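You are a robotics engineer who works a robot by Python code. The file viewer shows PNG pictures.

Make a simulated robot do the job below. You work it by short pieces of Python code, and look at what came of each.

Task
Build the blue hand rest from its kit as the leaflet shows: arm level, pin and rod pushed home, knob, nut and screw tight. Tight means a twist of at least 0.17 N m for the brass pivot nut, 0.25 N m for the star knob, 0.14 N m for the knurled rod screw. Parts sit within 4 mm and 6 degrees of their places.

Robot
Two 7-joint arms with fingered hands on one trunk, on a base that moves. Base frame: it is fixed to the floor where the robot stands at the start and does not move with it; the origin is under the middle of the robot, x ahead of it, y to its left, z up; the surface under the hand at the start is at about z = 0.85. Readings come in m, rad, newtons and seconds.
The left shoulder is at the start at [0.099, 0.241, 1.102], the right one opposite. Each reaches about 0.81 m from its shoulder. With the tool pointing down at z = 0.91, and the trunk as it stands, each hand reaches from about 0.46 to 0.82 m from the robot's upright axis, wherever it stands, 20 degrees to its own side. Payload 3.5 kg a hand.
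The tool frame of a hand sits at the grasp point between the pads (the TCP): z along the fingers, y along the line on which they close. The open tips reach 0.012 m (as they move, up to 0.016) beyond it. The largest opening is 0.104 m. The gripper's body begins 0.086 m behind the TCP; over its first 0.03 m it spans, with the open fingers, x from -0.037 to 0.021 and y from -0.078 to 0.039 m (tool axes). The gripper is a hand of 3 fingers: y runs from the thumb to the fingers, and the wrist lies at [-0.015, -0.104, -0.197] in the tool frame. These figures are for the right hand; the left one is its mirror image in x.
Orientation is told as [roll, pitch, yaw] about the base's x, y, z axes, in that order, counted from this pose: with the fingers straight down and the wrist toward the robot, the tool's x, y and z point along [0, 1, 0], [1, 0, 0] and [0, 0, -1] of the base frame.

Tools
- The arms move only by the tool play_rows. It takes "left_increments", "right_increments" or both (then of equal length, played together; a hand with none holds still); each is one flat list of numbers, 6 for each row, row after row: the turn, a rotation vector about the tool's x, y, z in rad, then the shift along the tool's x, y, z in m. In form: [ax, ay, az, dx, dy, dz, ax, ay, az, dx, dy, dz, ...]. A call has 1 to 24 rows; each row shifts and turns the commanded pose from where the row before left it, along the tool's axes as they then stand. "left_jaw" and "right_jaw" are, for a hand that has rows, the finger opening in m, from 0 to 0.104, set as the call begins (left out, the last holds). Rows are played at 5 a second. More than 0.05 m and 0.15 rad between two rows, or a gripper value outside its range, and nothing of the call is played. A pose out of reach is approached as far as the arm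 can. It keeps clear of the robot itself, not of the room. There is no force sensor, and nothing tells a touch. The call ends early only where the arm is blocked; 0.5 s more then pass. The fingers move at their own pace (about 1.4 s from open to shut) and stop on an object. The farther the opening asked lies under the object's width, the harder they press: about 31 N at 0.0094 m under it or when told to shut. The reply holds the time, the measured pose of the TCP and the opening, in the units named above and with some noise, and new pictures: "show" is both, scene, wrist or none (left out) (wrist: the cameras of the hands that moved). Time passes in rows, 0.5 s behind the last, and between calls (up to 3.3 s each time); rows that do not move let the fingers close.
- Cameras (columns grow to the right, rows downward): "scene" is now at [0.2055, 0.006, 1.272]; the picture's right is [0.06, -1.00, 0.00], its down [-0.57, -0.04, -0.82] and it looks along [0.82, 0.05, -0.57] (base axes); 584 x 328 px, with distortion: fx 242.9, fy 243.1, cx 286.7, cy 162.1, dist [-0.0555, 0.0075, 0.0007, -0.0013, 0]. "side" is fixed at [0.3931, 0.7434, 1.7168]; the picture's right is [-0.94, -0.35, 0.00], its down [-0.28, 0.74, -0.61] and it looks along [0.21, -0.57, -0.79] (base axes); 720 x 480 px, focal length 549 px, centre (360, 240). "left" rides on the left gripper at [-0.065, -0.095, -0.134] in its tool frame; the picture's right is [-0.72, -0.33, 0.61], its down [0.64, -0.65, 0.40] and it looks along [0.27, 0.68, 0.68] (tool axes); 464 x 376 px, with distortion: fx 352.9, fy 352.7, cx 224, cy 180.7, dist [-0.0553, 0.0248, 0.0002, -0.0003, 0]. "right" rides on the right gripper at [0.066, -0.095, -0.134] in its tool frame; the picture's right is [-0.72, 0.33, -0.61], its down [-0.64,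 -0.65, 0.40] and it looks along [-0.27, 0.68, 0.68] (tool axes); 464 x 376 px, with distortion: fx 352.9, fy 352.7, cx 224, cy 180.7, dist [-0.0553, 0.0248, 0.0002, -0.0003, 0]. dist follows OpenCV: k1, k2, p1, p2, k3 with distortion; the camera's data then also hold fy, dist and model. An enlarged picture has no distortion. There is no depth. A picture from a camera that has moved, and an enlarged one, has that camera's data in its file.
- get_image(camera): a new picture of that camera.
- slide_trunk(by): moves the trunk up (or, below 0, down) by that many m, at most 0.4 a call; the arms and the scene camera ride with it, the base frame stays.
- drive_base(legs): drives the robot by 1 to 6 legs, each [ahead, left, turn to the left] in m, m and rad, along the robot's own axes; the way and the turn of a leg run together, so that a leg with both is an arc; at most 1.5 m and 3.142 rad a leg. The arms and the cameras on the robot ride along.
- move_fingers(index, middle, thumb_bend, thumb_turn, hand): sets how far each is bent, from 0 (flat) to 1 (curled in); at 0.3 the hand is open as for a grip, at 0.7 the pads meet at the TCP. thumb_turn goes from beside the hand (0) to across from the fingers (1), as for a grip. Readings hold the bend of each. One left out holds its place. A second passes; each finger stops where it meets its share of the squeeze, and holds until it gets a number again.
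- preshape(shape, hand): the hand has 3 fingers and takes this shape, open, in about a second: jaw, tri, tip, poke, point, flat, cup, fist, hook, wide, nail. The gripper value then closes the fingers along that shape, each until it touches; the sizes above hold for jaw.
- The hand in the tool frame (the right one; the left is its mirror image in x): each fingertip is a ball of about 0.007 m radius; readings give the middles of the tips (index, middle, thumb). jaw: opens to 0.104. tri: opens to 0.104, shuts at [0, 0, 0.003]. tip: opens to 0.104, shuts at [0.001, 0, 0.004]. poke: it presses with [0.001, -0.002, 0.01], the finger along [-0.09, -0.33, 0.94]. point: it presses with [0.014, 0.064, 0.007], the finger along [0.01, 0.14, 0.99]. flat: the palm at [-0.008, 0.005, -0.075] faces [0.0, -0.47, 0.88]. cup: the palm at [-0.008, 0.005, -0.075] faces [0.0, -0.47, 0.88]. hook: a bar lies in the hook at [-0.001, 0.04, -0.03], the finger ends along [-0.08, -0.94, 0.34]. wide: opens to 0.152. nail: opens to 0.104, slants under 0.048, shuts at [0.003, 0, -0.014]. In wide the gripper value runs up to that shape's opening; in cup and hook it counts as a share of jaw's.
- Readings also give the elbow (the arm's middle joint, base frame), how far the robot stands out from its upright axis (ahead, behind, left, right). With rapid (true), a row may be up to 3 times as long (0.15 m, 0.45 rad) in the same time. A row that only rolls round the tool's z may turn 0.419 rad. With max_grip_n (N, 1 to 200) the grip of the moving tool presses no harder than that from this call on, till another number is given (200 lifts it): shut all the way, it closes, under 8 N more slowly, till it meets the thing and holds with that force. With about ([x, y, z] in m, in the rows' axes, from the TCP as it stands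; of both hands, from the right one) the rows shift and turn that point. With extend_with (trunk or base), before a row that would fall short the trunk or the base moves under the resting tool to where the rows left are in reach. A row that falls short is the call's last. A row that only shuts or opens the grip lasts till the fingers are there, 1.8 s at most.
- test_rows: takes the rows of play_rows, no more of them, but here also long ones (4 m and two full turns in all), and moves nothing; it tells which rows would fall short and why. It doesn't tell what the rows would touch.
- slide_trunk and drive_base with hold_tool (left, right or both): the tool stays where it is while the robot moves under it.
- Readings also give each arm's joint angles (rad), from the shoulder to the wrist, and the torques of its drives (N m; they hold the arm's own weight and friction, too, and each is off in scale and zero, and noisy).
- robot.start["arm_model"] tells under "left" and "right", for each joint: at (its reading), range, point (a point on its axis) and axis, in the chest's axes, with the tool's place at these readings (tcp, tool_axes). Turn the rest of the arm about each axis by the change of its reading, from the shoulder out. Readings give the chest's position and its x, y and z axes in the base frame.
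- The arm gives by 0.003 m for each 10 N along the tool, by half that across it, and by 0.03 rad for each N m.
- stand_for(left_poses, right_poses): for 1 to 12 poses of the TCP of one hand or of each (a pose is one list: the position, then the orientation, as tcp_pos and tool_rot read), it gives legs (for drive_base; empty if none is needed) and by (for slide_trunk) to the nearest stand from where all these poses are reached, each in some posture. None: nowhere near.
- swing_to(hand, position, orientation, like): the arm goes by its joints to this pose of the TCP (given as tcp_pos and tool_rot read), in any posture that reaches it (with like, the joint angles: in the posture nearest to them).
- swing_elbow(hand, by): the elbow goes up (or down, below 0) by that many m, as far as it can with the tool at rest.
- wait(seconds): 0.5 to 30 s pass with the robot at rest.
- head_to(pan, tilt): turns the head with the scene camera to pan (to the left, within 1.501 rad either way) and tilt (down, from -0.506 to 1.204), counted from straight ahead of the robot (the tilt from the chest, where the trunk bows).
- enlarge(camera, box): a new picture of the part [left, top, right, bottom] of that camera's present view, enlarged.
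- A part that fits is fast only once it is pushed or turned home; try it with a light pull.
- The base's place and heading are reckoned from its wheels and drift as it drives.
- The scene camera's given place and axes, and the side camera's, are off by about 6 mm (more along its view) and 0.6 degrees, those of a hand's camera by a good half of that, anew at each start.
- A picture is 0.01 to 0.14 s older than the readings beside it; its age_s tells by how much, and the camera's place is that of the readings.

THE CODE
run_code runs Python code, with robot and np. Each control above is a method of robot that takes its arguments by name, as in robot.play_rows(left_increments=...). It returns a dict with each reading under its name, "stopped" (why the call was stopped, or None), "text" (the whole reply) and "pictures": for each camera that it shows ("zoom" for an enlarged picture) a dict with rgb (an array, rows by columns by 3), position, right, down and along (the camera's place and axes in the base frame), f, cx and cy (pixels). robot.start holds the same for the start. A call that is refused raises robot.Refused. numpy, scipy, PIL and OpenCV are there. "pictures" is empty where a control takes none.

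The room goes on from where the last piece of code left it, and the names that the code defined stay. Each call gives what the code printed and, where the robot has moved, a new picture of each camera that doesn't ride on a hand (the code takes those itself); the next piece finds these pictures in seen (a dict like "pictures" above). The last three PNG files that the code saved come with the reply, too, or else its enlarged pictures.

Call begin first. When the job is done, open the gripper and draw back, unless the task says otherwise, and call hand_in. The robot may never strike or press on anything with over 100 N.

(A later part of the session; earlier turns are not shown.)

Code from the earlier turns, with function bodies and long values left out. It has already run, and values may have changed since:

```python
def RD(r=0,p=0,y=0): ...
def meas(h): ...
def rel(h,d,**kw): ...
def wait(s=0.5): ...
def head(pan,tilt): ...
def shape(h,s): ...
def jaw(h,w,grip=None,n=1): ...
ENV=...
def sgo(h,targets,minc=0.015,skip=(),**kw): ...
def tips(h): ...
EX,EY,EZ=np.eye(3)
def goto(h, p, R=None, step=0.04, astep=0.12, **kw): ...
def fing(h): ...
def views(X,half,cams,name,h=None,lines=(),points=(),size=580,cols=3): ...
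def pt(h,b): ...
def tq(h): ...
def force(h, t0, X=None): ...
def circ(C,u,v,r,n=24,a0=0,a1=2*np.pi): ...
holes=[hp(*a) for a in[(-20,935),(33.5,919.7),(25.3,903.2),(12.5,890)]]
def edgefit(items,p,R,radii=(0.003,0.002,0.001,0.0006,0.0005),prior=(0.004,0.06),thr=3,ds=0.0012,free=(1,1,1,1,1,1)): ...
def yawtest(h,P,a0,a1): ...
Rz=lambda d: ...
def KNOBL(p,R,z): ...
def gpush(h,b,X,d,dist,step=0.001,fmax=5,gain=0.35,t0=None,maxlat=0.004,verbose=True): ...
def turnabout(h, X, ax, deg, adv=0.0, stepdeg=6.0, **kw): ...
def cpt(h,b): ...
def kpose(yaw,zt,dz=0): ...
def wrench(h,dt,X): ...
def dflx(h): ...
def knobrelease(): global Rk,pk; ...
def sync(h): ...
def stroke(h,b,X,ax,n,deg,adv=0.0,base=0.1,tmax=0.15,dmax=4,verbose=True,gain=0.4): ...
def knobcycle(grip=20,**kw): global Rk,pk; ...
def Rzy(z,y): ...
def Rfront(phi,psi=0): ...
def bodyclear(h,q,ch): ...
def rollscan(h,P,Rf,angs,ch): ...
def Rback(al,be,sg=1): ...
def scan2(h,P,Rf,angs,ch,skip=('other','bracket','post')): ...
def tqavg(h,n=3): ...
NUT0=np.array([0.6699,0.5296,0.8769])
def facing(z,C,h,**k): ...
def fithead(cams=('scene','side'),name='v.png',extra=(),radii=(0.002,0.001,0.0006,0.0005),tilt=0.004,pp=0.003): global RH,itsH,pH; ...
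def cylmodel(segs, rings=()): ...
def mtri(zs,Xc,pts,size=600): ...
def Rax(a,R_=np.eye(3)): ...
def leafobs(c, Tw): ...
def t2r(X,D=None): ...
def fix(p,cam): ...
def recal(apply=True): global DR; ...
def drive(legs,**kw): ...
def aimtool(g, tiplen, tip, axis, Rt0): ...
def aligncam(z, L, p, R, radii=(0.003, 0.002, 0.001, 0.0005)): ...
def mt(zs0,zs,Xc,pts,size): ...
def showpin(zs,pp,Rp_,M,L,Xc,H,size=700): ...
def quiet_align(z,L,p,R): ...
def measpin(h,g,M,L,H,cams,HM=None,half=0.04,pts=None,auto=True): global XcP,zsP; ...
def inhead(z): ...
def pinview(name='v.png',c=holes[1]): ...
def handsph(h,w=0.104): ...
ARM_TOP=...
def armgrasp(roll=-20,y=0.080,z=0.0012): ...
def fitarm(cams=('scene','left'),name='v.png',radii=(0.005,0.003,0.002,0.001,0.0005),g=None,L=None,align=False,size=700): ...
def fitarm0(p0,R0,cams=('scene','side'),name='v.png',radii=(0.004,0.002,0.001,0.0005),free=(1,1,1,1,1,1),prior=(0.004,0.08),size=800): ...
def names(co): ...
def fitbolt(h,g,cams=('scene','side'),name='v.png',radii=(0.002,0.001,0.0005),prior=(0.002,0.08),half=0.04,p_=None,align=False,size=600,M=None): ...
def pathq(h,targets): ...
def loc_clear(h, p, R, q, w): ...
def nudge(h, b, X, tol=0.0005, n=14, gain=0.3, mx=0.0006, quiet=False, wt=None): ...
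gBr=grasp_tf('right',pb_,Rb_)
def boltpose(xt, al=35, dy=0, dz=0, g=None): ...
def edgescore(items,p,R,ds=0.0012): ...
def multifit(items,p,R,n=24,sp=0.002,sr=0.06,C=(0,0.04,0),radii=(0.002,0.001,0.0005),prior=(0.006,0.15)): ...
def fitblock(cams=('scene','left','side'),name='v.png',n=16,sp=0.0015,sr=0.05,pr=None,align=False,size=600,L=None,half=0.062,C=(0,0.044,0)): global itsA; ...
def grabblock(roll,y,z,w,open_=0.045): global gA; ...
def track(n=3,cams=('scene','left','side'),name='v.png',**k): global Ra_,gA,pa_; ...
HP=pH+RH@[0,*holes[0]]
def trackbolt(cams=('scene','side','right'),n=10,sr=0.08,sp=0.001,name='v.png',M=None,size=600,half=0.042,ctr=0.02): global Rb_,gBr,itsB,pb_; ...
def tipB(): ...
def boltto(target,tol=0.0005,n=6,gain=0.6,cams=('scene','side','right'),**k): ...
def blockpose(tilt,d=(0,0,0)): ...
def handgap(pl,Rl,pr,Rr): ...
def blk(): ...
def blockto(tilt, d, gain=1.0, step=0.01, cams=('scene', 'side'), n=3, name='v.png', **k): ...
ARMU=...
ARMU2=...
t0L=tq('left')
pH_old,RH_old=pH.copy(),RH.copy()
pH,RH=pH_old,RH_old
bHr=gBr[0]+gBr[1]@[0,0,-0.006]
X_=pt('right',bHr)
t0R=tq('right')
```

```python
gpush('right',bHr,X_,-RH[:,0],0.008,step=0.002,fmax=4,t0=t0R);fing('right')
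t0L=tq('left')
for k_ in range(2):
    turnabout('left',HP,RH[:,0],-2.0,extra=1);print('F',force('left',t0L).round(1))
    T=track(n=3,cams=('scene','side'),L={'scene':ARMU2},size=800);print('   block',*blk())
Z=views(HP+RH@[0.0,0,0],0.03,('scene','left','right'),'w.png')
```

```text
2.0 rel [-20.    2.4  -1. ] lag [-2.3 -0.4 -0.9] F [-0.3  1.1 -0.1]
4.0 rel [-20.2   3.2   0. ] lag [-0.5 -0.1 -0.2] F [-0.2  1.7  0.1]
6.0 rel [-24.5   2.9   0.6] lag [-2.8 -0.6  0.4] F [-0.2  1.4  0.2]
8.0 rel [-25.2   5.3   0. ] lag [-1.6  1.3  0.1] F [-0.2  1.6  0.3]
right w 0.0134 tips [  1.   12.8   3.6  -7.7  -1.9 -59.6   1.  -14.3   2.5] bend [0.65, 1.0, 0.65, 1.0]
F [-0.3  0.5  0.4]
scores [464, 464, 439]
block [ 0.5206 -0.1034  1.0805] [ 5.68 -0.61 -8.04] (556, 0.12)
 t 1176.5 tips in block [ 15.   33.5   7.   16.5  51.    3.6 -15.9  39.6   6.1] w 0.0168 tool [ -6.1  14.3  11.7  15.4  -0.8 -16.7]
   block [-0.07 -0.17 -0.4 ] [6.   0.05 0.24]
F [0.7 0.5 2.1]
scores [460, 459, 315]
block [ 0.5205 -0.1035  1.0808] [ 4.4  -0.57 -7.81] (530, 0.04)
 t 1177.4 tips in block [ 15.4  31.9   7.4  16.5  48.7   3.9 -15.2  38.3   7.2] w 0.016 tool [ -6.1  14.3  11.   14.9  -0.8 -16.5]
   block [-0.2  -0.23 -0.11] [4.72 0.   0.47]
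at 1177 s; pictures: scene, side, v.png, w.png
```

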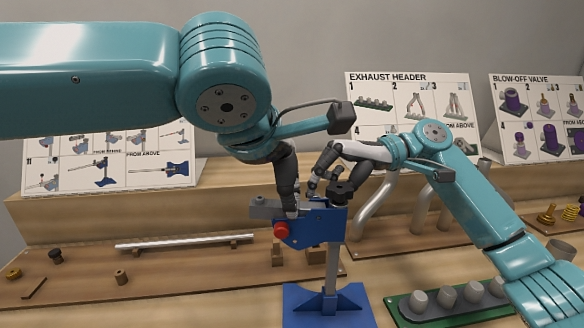

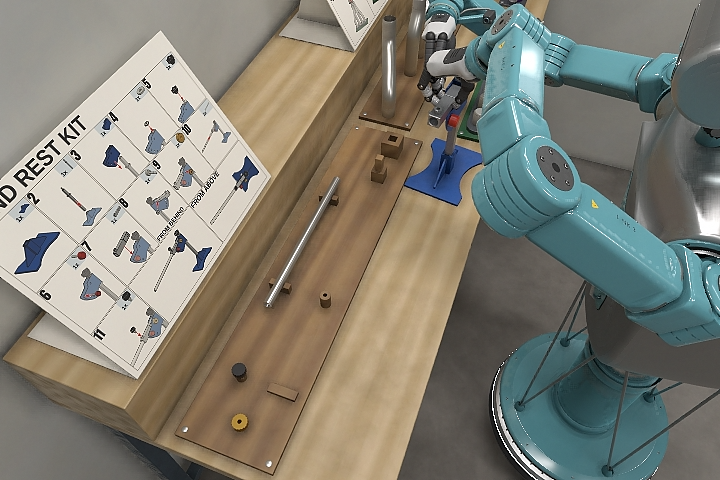

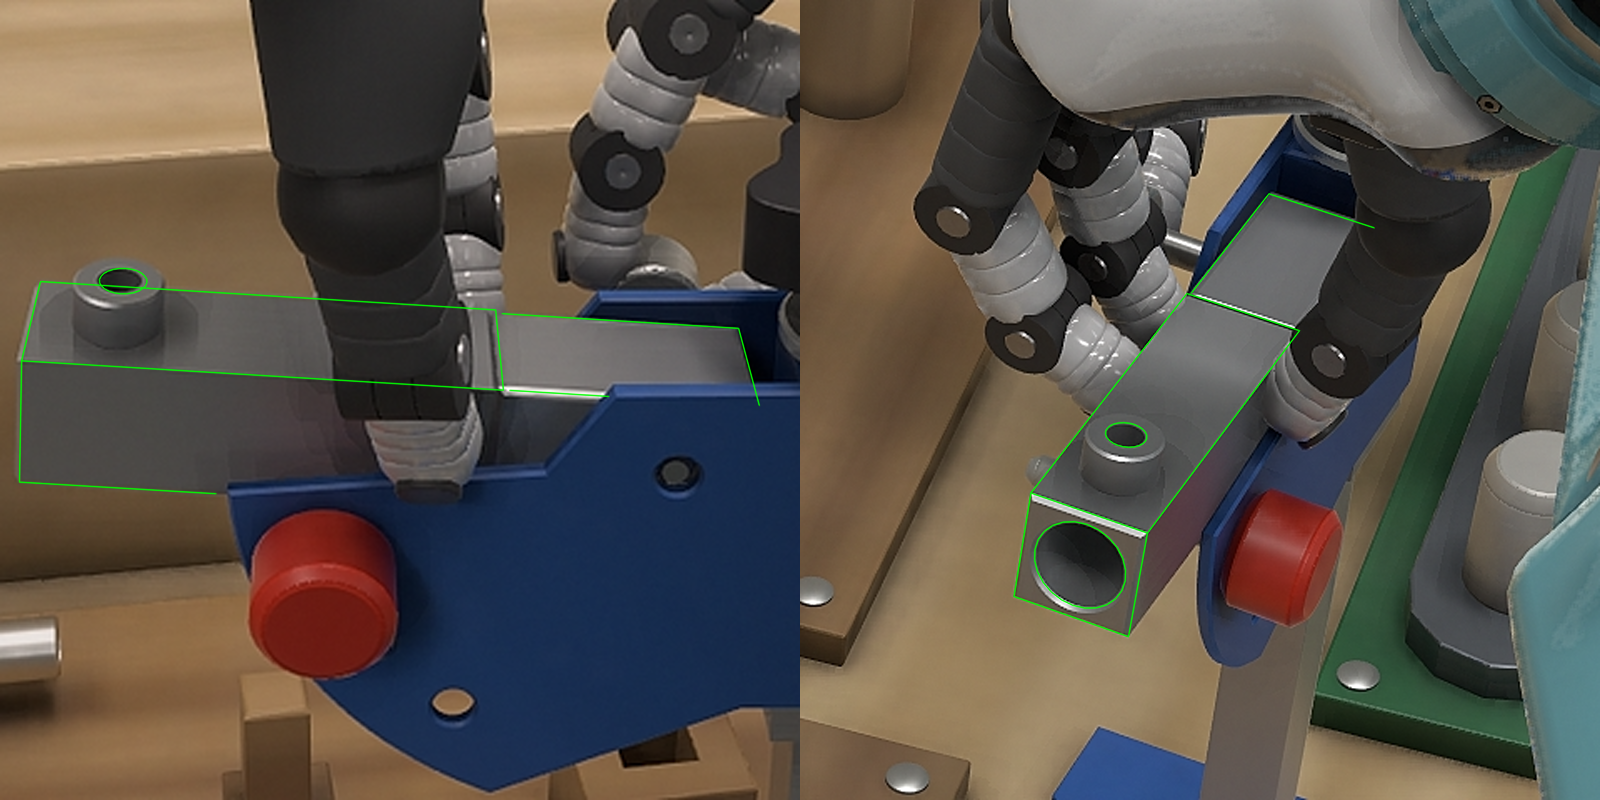

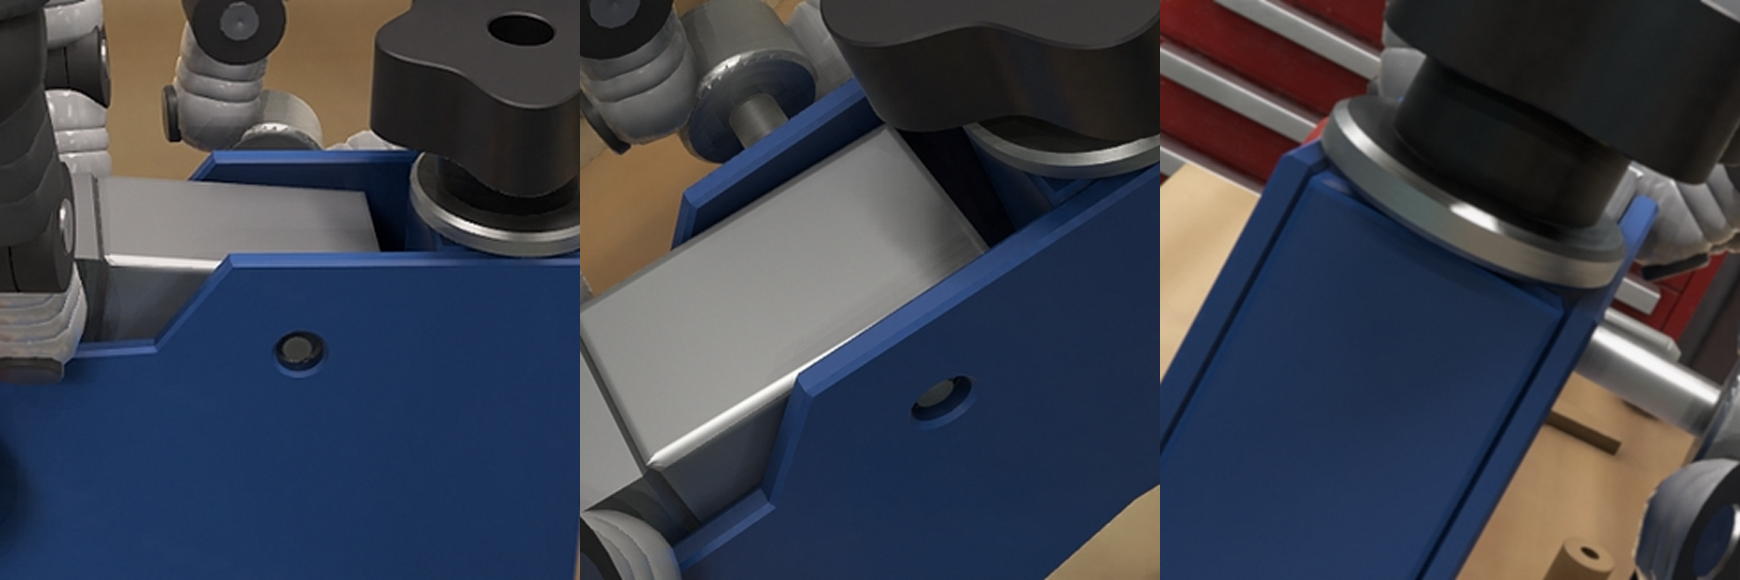

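```python
jaw('left',0.028);sync('left')
rel('left',RH@[0,0.008,0.022],step=0.01,quiet=True);rel('left',RH@[0,0.09,0.04]);fing('right')
pa_,Ra_=fitblock(cams=('scene','side'),pr=(HP,RH),n=4,sp=0.0007,sr=0.015,L={'scene':ARMU2},size=800);print(blk())
pinview('w.png',c=holes[0])
```

```text
left pos [0.5395 0.0332 1.1533] rpy [-11.2  -1.3  -9.4] err mm [0.2 0.2 0.4] deg [-0.   0.  -0.1] w 0.0279 q [ 2.43  0.48 -1.57  1.69  1.65 -1.32  1.19]
right w 0.013 tips [  2.4  12.8   4.   -7.7  -1.9 -59.6   1.9 -15.2   3.3] bend [0.65, 1.0, 0.65, 1.0]
scores [457, 457, 457, 156]
block [ 0.5199 -0.1035  1.0801] [-0.37 -0.22 -8.18] (511, 0.02)
(array([-0.79, -0.4 , -0.78]), array([-0.06,  0.  ,  0.13]))
at 1181 s; pictures: scene, side, v.png, w.png
```

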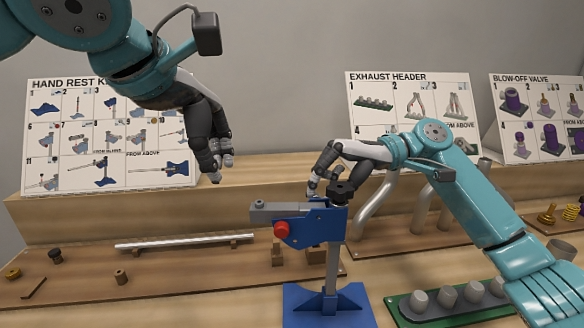

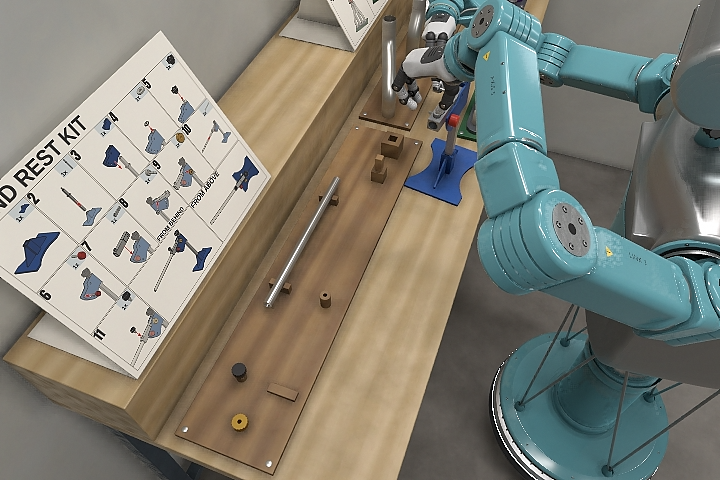

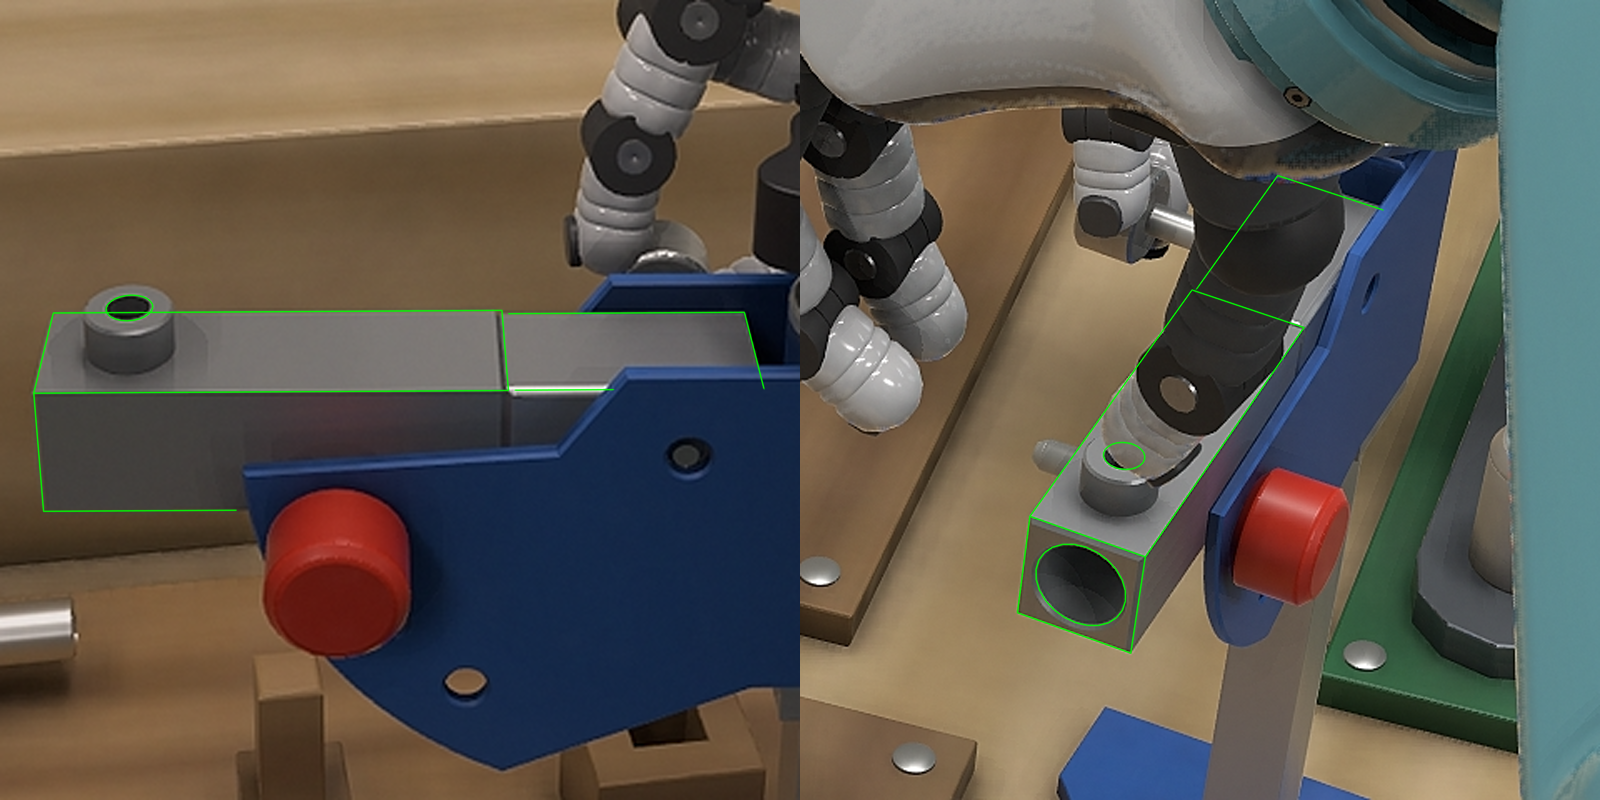

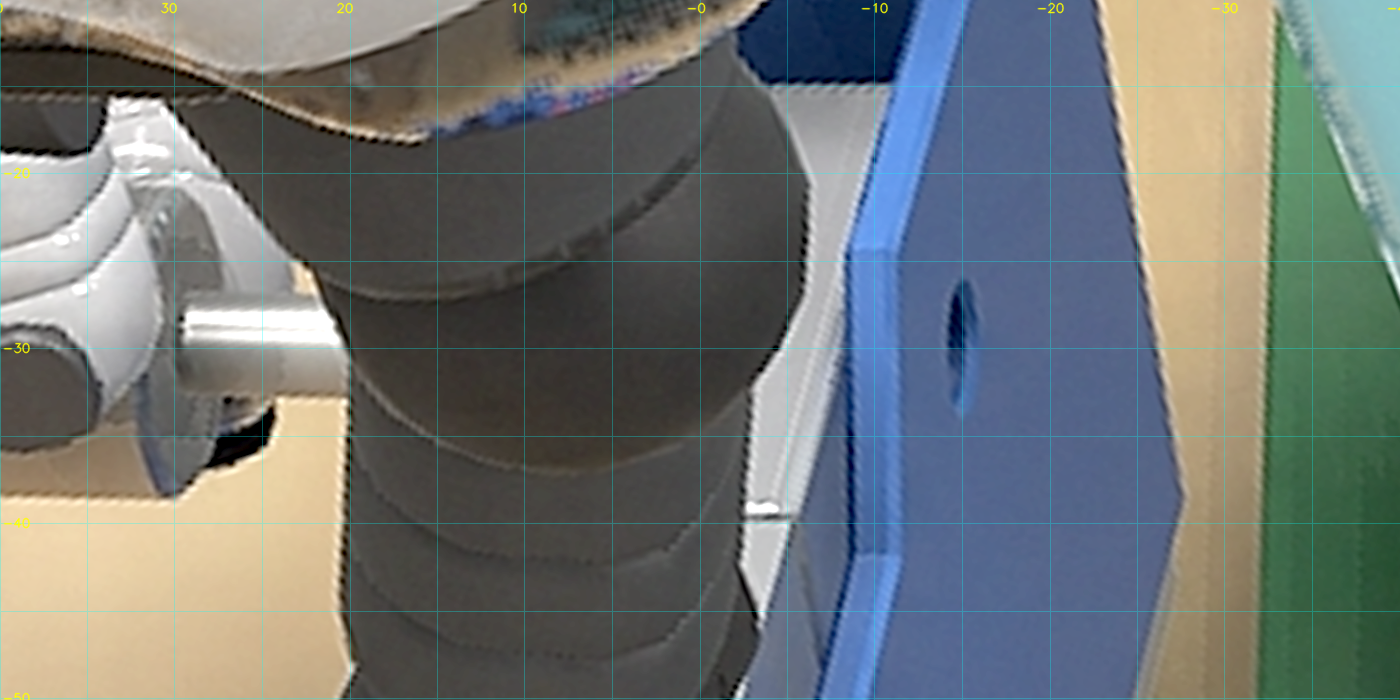

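```python
rel('left',[0.02,0.2,-0.02],quiet=True)
fithead(name=None);HP=pH+RH@[0,*holes[0]]
X_=pt('right',bHr);print(RH.T@(X_-HP)*1000);t0R=tq('right')
gpush('right',bHr,X_,-RH[:,0],0.0125,step=0.0015,fmax=2.5,t0=t0R);fing('right')
pinview('w.png',c=holes[0]);Z=views(HP+RH@[0.0,0,0],0.035,('scene','side','right'),'v.png')
```

```text
head [ 0.5162 -0.1325  1.0956] [-0.23 -0.15 -7.98] (384, 0.14)
[36.1068  0.9165  0.474 ]
1.5 rel [-1.6  1.2  1.8] lag [-1.9  1.7  0.4] F [ 0.7  1.  -0. ]
3.0 rel [-2.9 -0.2  1.9] lag [-1.7  0.4  1.1] F [0.9 0.9 0.1]
4.5 rel [-3.9  0.6  1.8] lag [-1.2  0.8  1.7] F [1.3 0.9 1.2]
6.0 rel [-5.9  1.4  0.4] lag [-1.7  1.4  1. ] F [1.3 0.9 1.9]
7.5 rel [-6.1 -0.2  1. ] lag [-0.4 -0.2  1.7] F [1.8 1.4 2.7]
9.0 rel [-9.1  0.6  0.7] lag [-2.   0.   1.8] F [2.  1.1 2.7]
10.5 rel [-9.5  0.8  0.7] lag [-0.9 -0.2  2. ] F [1.8 1.2 2.6]
12.0 rel [-11.7   1.6  -0.4] lag [-1.7  0.2  1.2] F [2.  1.3 3.9]
12.5 rel [-11.8   1.7  -0.4] lag [-1.3  0.2  1.1] F [1.7 1.4 4.1]
right w 0.0127 tips [  1.2  12.5   3.7  -7.7  -1.9 -59.6   2.3 -12.2   2.3] bend [0.64, 1.0, 0.65, 1.0]
at 1187 s; pictures: scene, side, w.png, v.png
```

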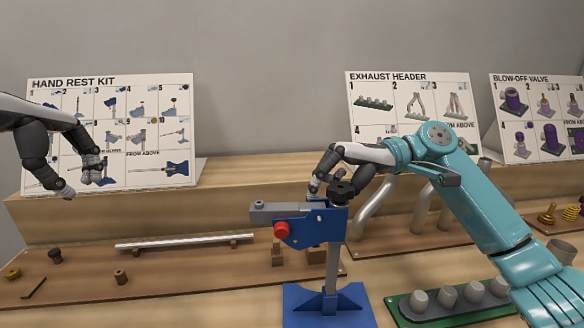

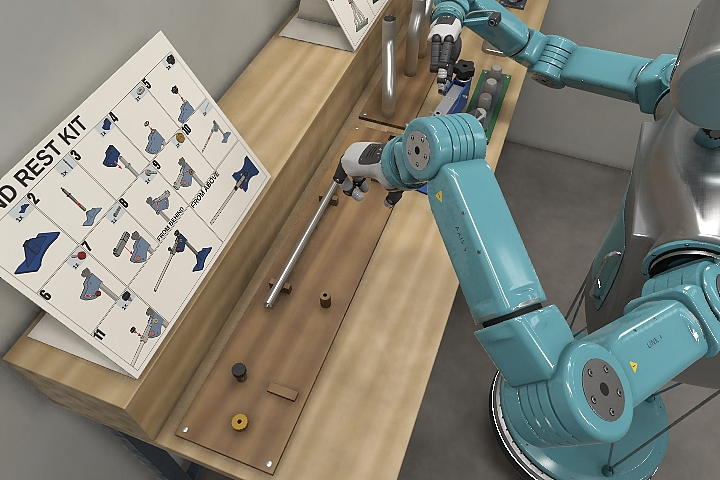

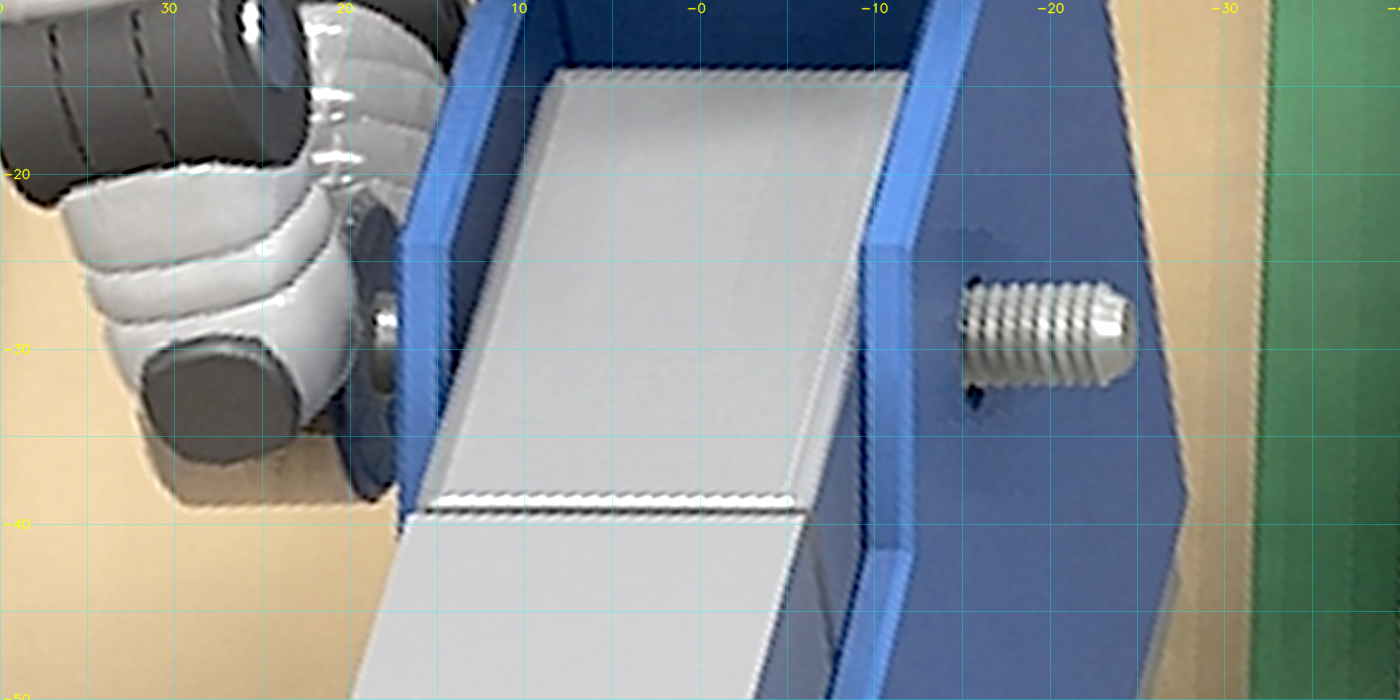

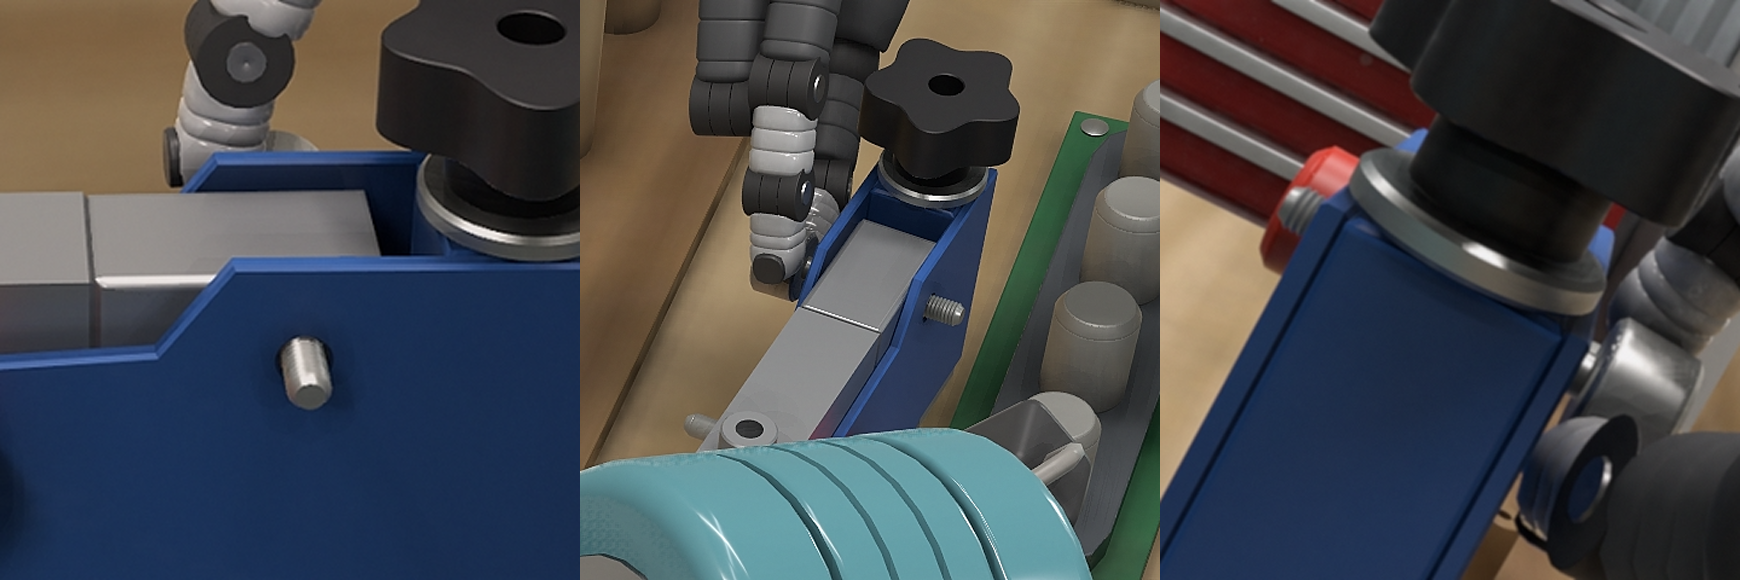

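```python
jaw('right',0.026,grip=200);wait(0.5);sync('right');fing('right')
fithead(name=None);HP=pH+RH@[0,*holes[0]]
def hf(X): return ((np.array(X)-HP)@RH*1000).round(1)
print(hf(tips('right')))
bP=np.array([0.0003,-0.0003,0.0036])
nudge('right',bP,HP+RH@[0.0275,0,0],gain=0.5,mx=0.0015,n=8)
print(hf(tips('right')))
pinview('w.png',c=holes[0]);Z=views(HP+RH@[0.024,0,0],0.03,('scene','side','right'),'v.png',h='right')
```

```text
right w 0.0252 tips [ -0.4  20.6   4.1  -9.1  -3.7 -47.4  -0.4 -21.4   3.2] bend [0.59, 0.93, 0.6, 1.0]
head [ 0.5158 -0.1324  1.0958] [-0.27 -0.23 -8.04] (375, 0.13)
[[ 25.2  12.9   9.6]
 [ 48.2 -36.6  27.9]
 [ 24.9 -18.9 -17.8]]
point off mm [ 0.42 -0.74 -1.02] n 7
[[ 28.9  15.3  12.4]
 [ 51.8 -34.2  30.7]
 [ 28.5 -16.5 -15. ]]
at 1194 s; pictures: scene, side, w.png, v.png
```

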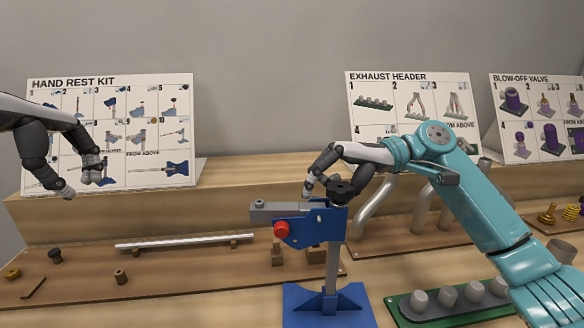

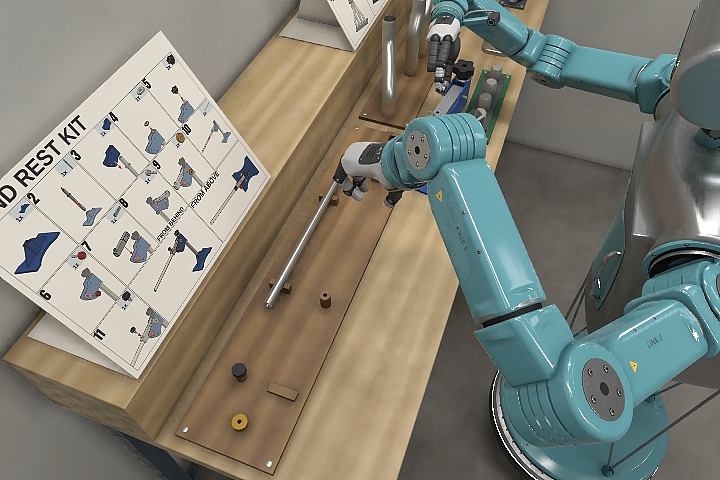

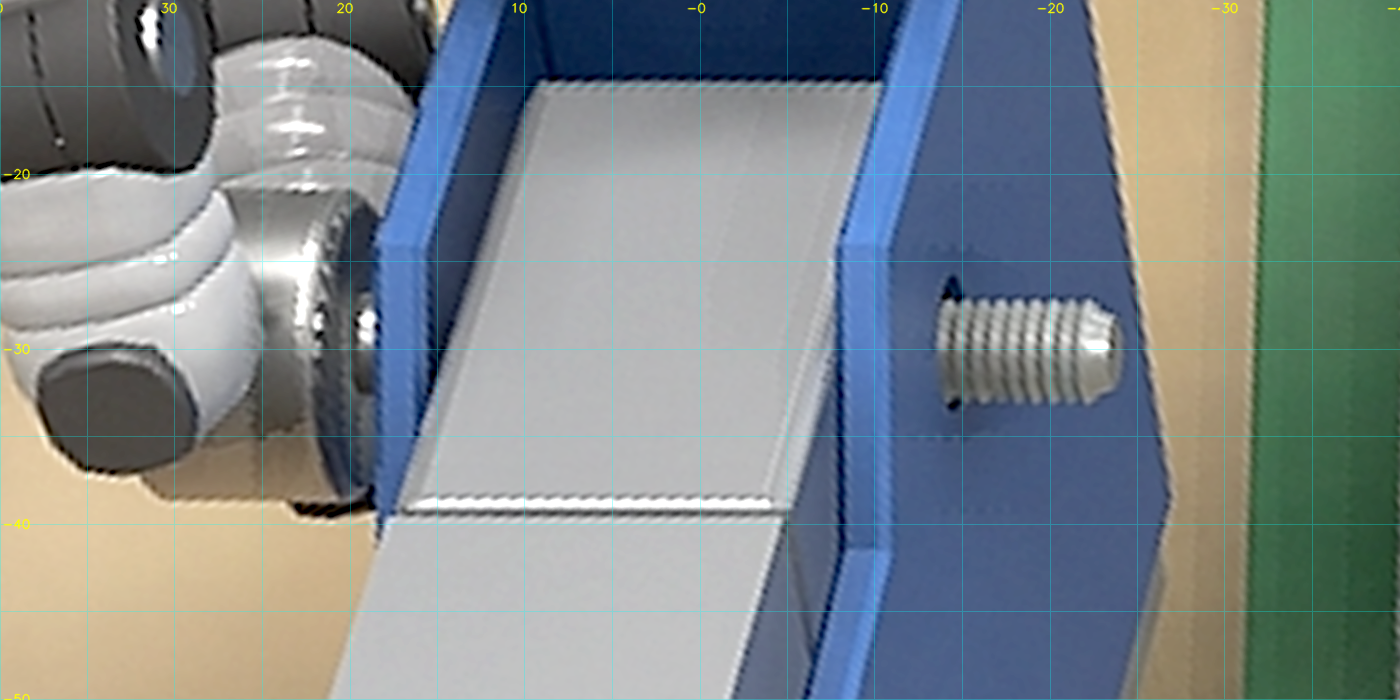

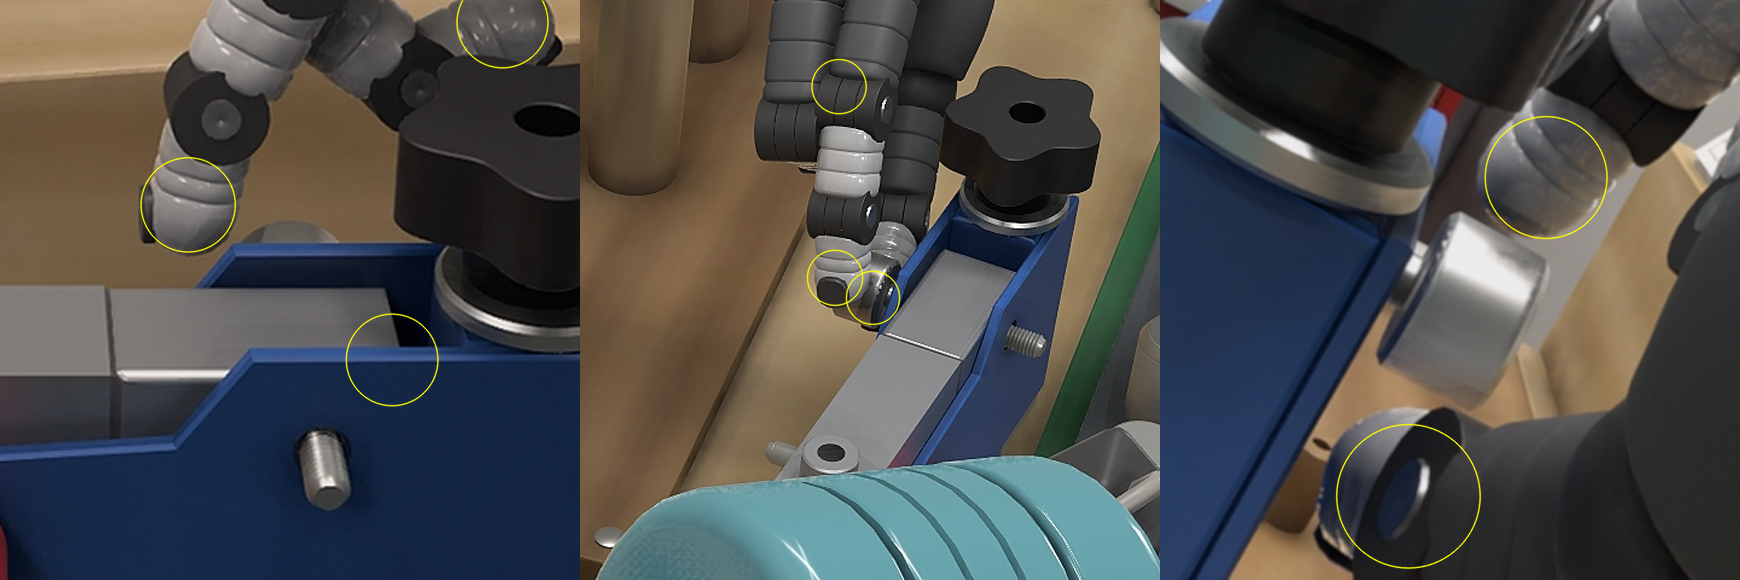

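```python
rel('right',RH@[-0.0012,0.0004,0.0008],quiet=True,extra=1)
jaw('right',0.0135,grip=200);fing('right');print(hf(tips('right')))
X_=pt('right',bP);rel('right',-RH[:,0]*0.0005,quiet=True);t0R=tq('right')
gpush('right',bP,X_,-RH[:,0],0.0045,step=0.0009,fmax=3,t0=t0R,gain=0.0);fing('right');print(hf(tips('right')))
pinview('w.png',c=holes[0]);Z=views(HP+RH@[0.018,0,0],0.025,('scene','side','right'),'v.png')
```

```text
right w 0.0168 tips [  0.4  13.3   3.7  -8.9  -4.1 -49.9   0.4 -15.4   1.8] bend [0.66, 0.95, 0.63, 1.0]
[[ 26.1   9.5   9.5]
 [ 50.3 -36.2  33.8]
 [ 26.2 -13.1  -8.3]]
0.9 rel [-2.2  0.6 -0.2] lag [-0.6  1.5  0.9] F [-0.  -0.5 -0.2]
1.8 rel [-3.8  0.8 -0.4] lag [-1.3  1.5  0.7] F [ 0.  -0.2 -0.2]
2.7 rel [-3.2  0.7 -0.5] lag [0.2 1.3 0.6] F [ 0.2 -0.3  0.1]
3.6 rel [-5.3  1.   1. ] lag [-1.   1.5  2.1] F [ 0.1 -0.2 -0.3]
4.5 rel [-5.1  1.8  0.3] lag [0.1 2.2 1.4] F [ 0.9  0.2 -0.4]
right w 0.0138 tips [  1.   12.8   4.1  -7.4  -2.4 -54.2  -0.3 -14.8   3. ] bend [0.64, 0.97, 0.64, 1.0]
[[ 20.1  10.4   9.4]
 [ 44.8 -36.9  38.6]
 [ 21.2 -10.7  -8.6]]
at 1200 s; pictures: scene, side, w.png, v.png
```

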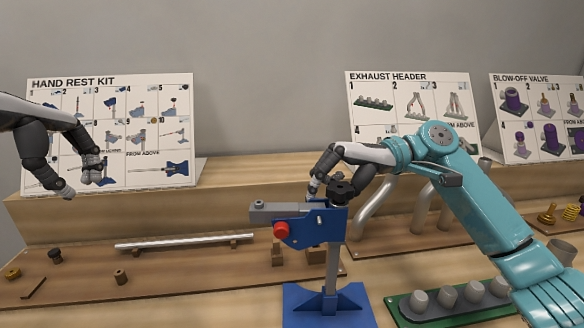

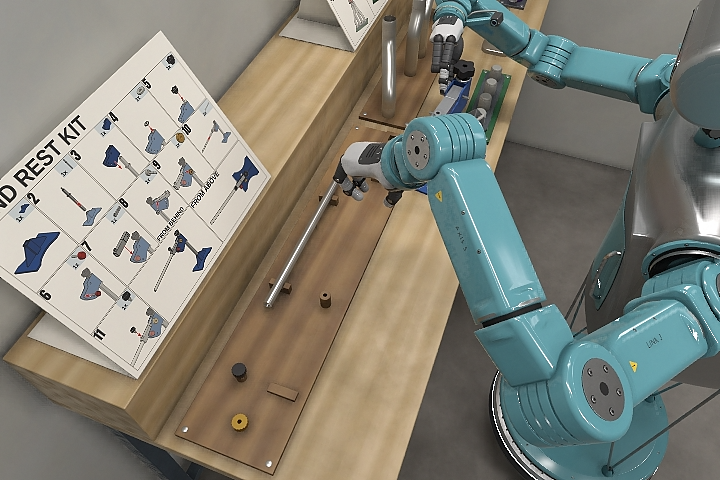

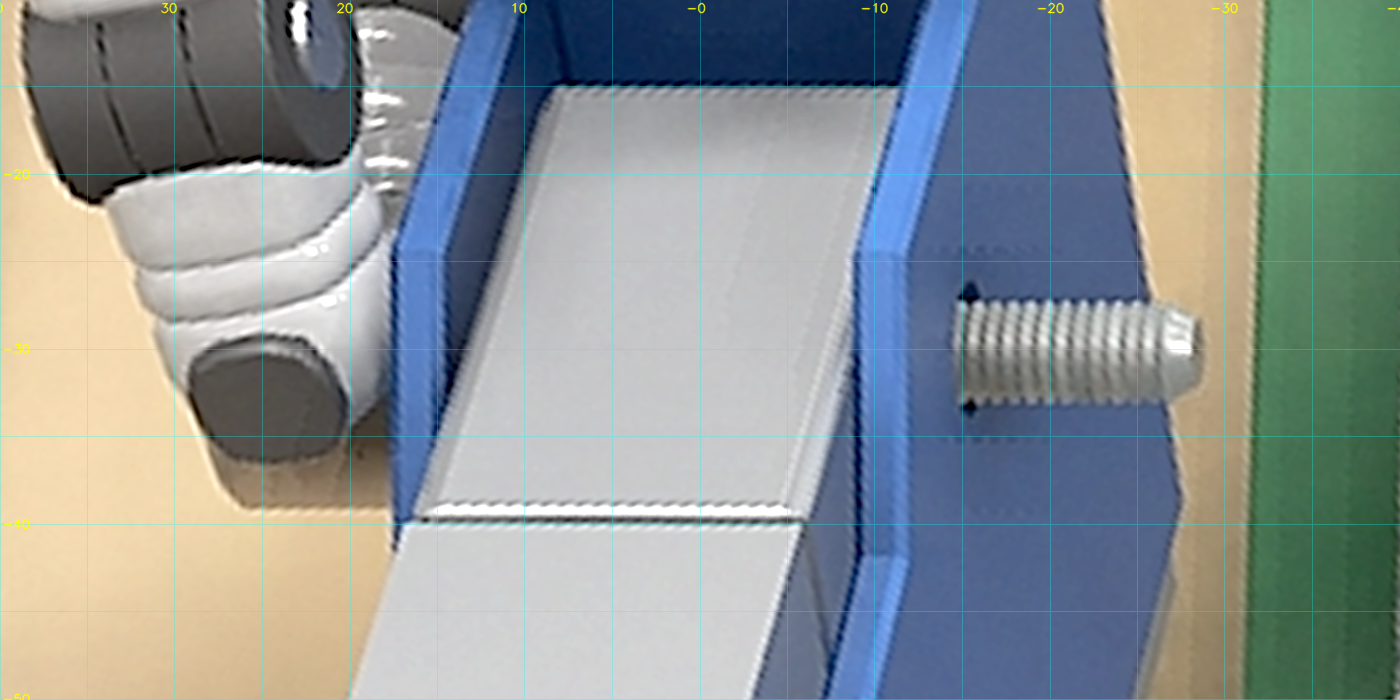

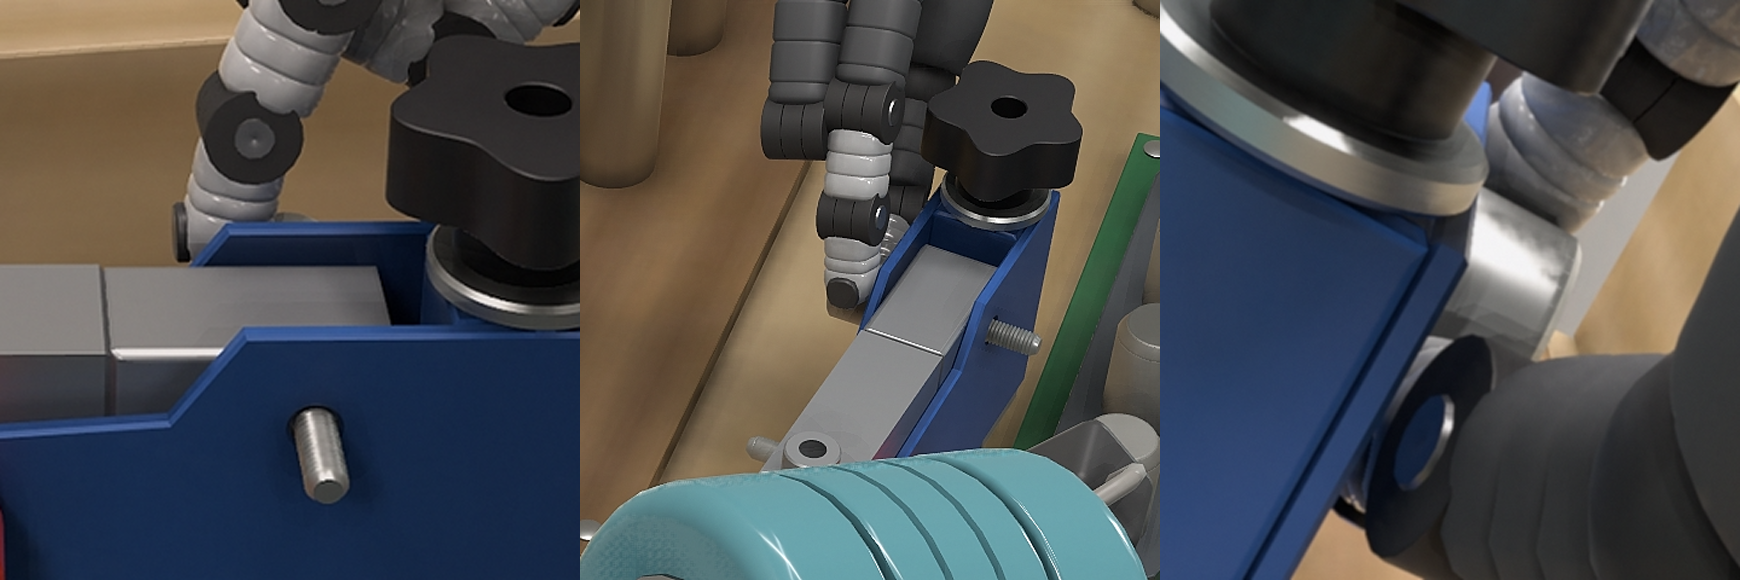

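```python
jaw('right',0.027,grip=200);sync('right');Rhold=meas('right')[1]
rel('right',RH@[0.03,0,0.0],step=0.01,quiet=True);rel('right',RH@[0.02,-0.02,0.04])
ENV['armH']=([0.513,-0.115,1.068],[0.547,-0.003,1.10])
NUT0=np.array(NUT0);RLn=RD(0,0,20)
print(sgo('left',[([0.62,0.45,1.05],RLn),(NUT0+[0,0,0.06],RLn)]))
shape('left','tri');jaw('left',0.045,grip=200);fing('left')
head(0.7,0.55)
NM=cylmodel([(-0.011,0,0.0122)],rings=[(0,0.0118),(0,0.0037)])
Z=views(NUT0+[0,0,-0.005],0.03,('scene','side','left'),'v.png',points=[NUT0],lines=[circ(NUT0,EX,EY,0.0122)])
```

```text
right pos [ 0.5866 -0.1348  1.1244] rpy [ 17.4 -41.7  81. ] err mm [-1.4 -0.5 -0.5] deg [0. 0. 0.] w 0.027 q [ 1.53  0.49 -0.54  1.04  2.18 -1.58 -0.75]
left pos [0.6705 0.5286 0.9344] rpy [-0.1  0.5 19.9] err mm [ 0.6 -1.  -2.5] deg [-0.3  0.4 -0.1] w 0.0279 q [ 1.99  1.04 -1.8   1.08  1.42 -0.98  0.46]
True
left w 0.0443 tips [ -9.2  28.1   3.7   8.9  29.2   4.5  -0.1 -29.8   3.3] bend [0.54, 0.53, 0.53, 1.0]
at 1210 s; pictures: scene, side, v.png
```

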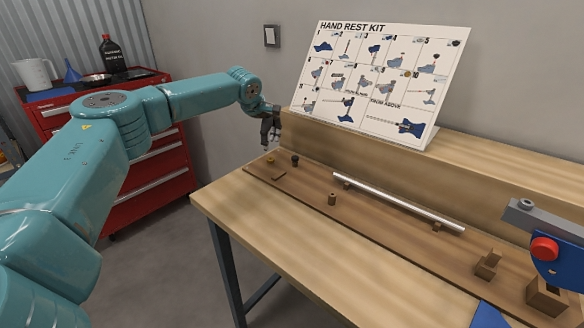

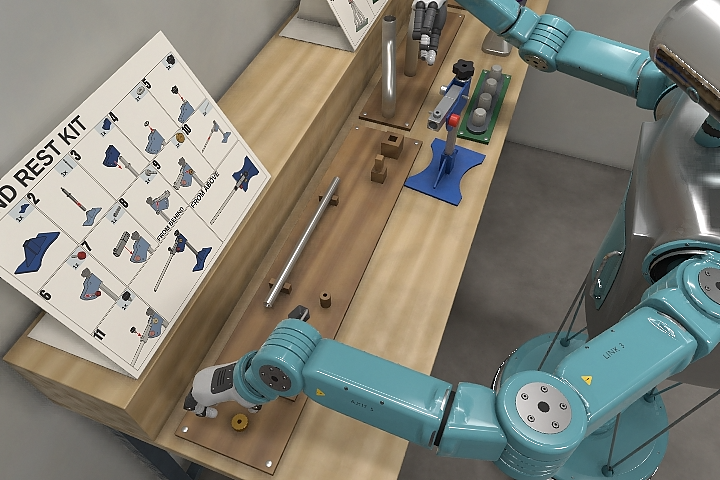

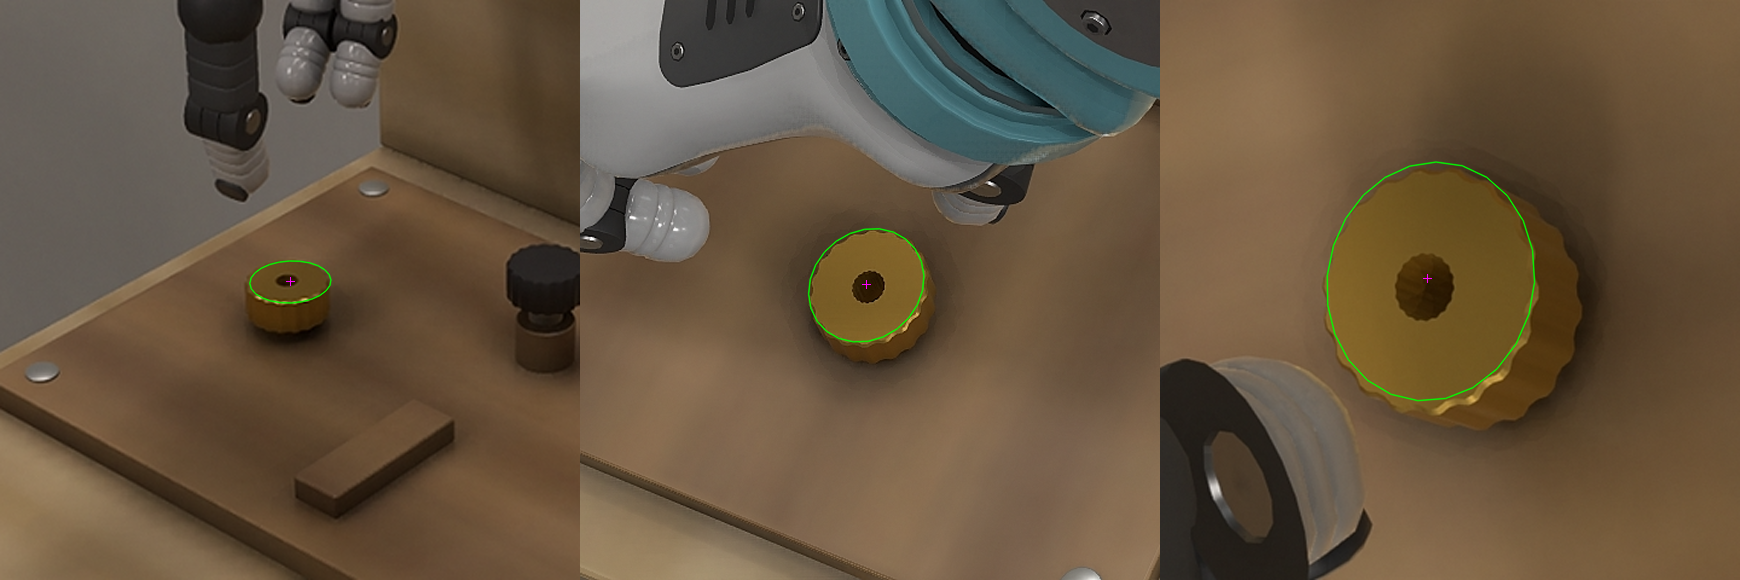

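```python
itsN=[(Z[c_],NM) for c_ in('scene','side')]
pN,RN,q_=edgefit(itsN,NUT0+[-0.0005,0.0003,0],np.eye(3),radii=(0.001,0.0007,0.0005),free=(1,1,1,0,0,0));print(pN,q_)
bN=np.array([0,0.001,0.0038]);Xg=pN+[0,0,-0.0047]
goto('left',Xg-RLn@bN+[0,0,0.018],RLn,tol=0.001,n=3);goto('left',Xg-RLn@bN+[0,0,0.0015],RLn,tol=0.001,n=3)
nudge('left',bN,Xg,n=8,gain=0.4,mx=0.0008)
print((tips('left')-pN)*1000)
Z=views(pN+[0,0,-0.005],0.03,('scene','side','left'),'w.png',points=[pN],h='left')
```

```text
[0.6693 0.5302 0.8774] (156, 0.27)
left at [0.6683 0.5291 0.8945] off mm [-0.09 -0.73  0.02] deg [ 0.11 -0.14 -0.12] cmd off [0.3 1.7 3.7] n 2
left at [0.6683 0.5296 0.8788] off mm [-0.09 -0.23  0.82] deg [-0.15  0.25 -0.06] cmd off [0.9 1.9 4.3] n 1
point off mm [-0.41  0.16 -0.38] n 7
[[ 28.5677   1.2047  -5.9104]
 [ 23.0615  18.1422  -5.9312]
 [-29.3267 -10.4349  -4.4272]]
at 1220 s; pictures: scene, side, w.png
```

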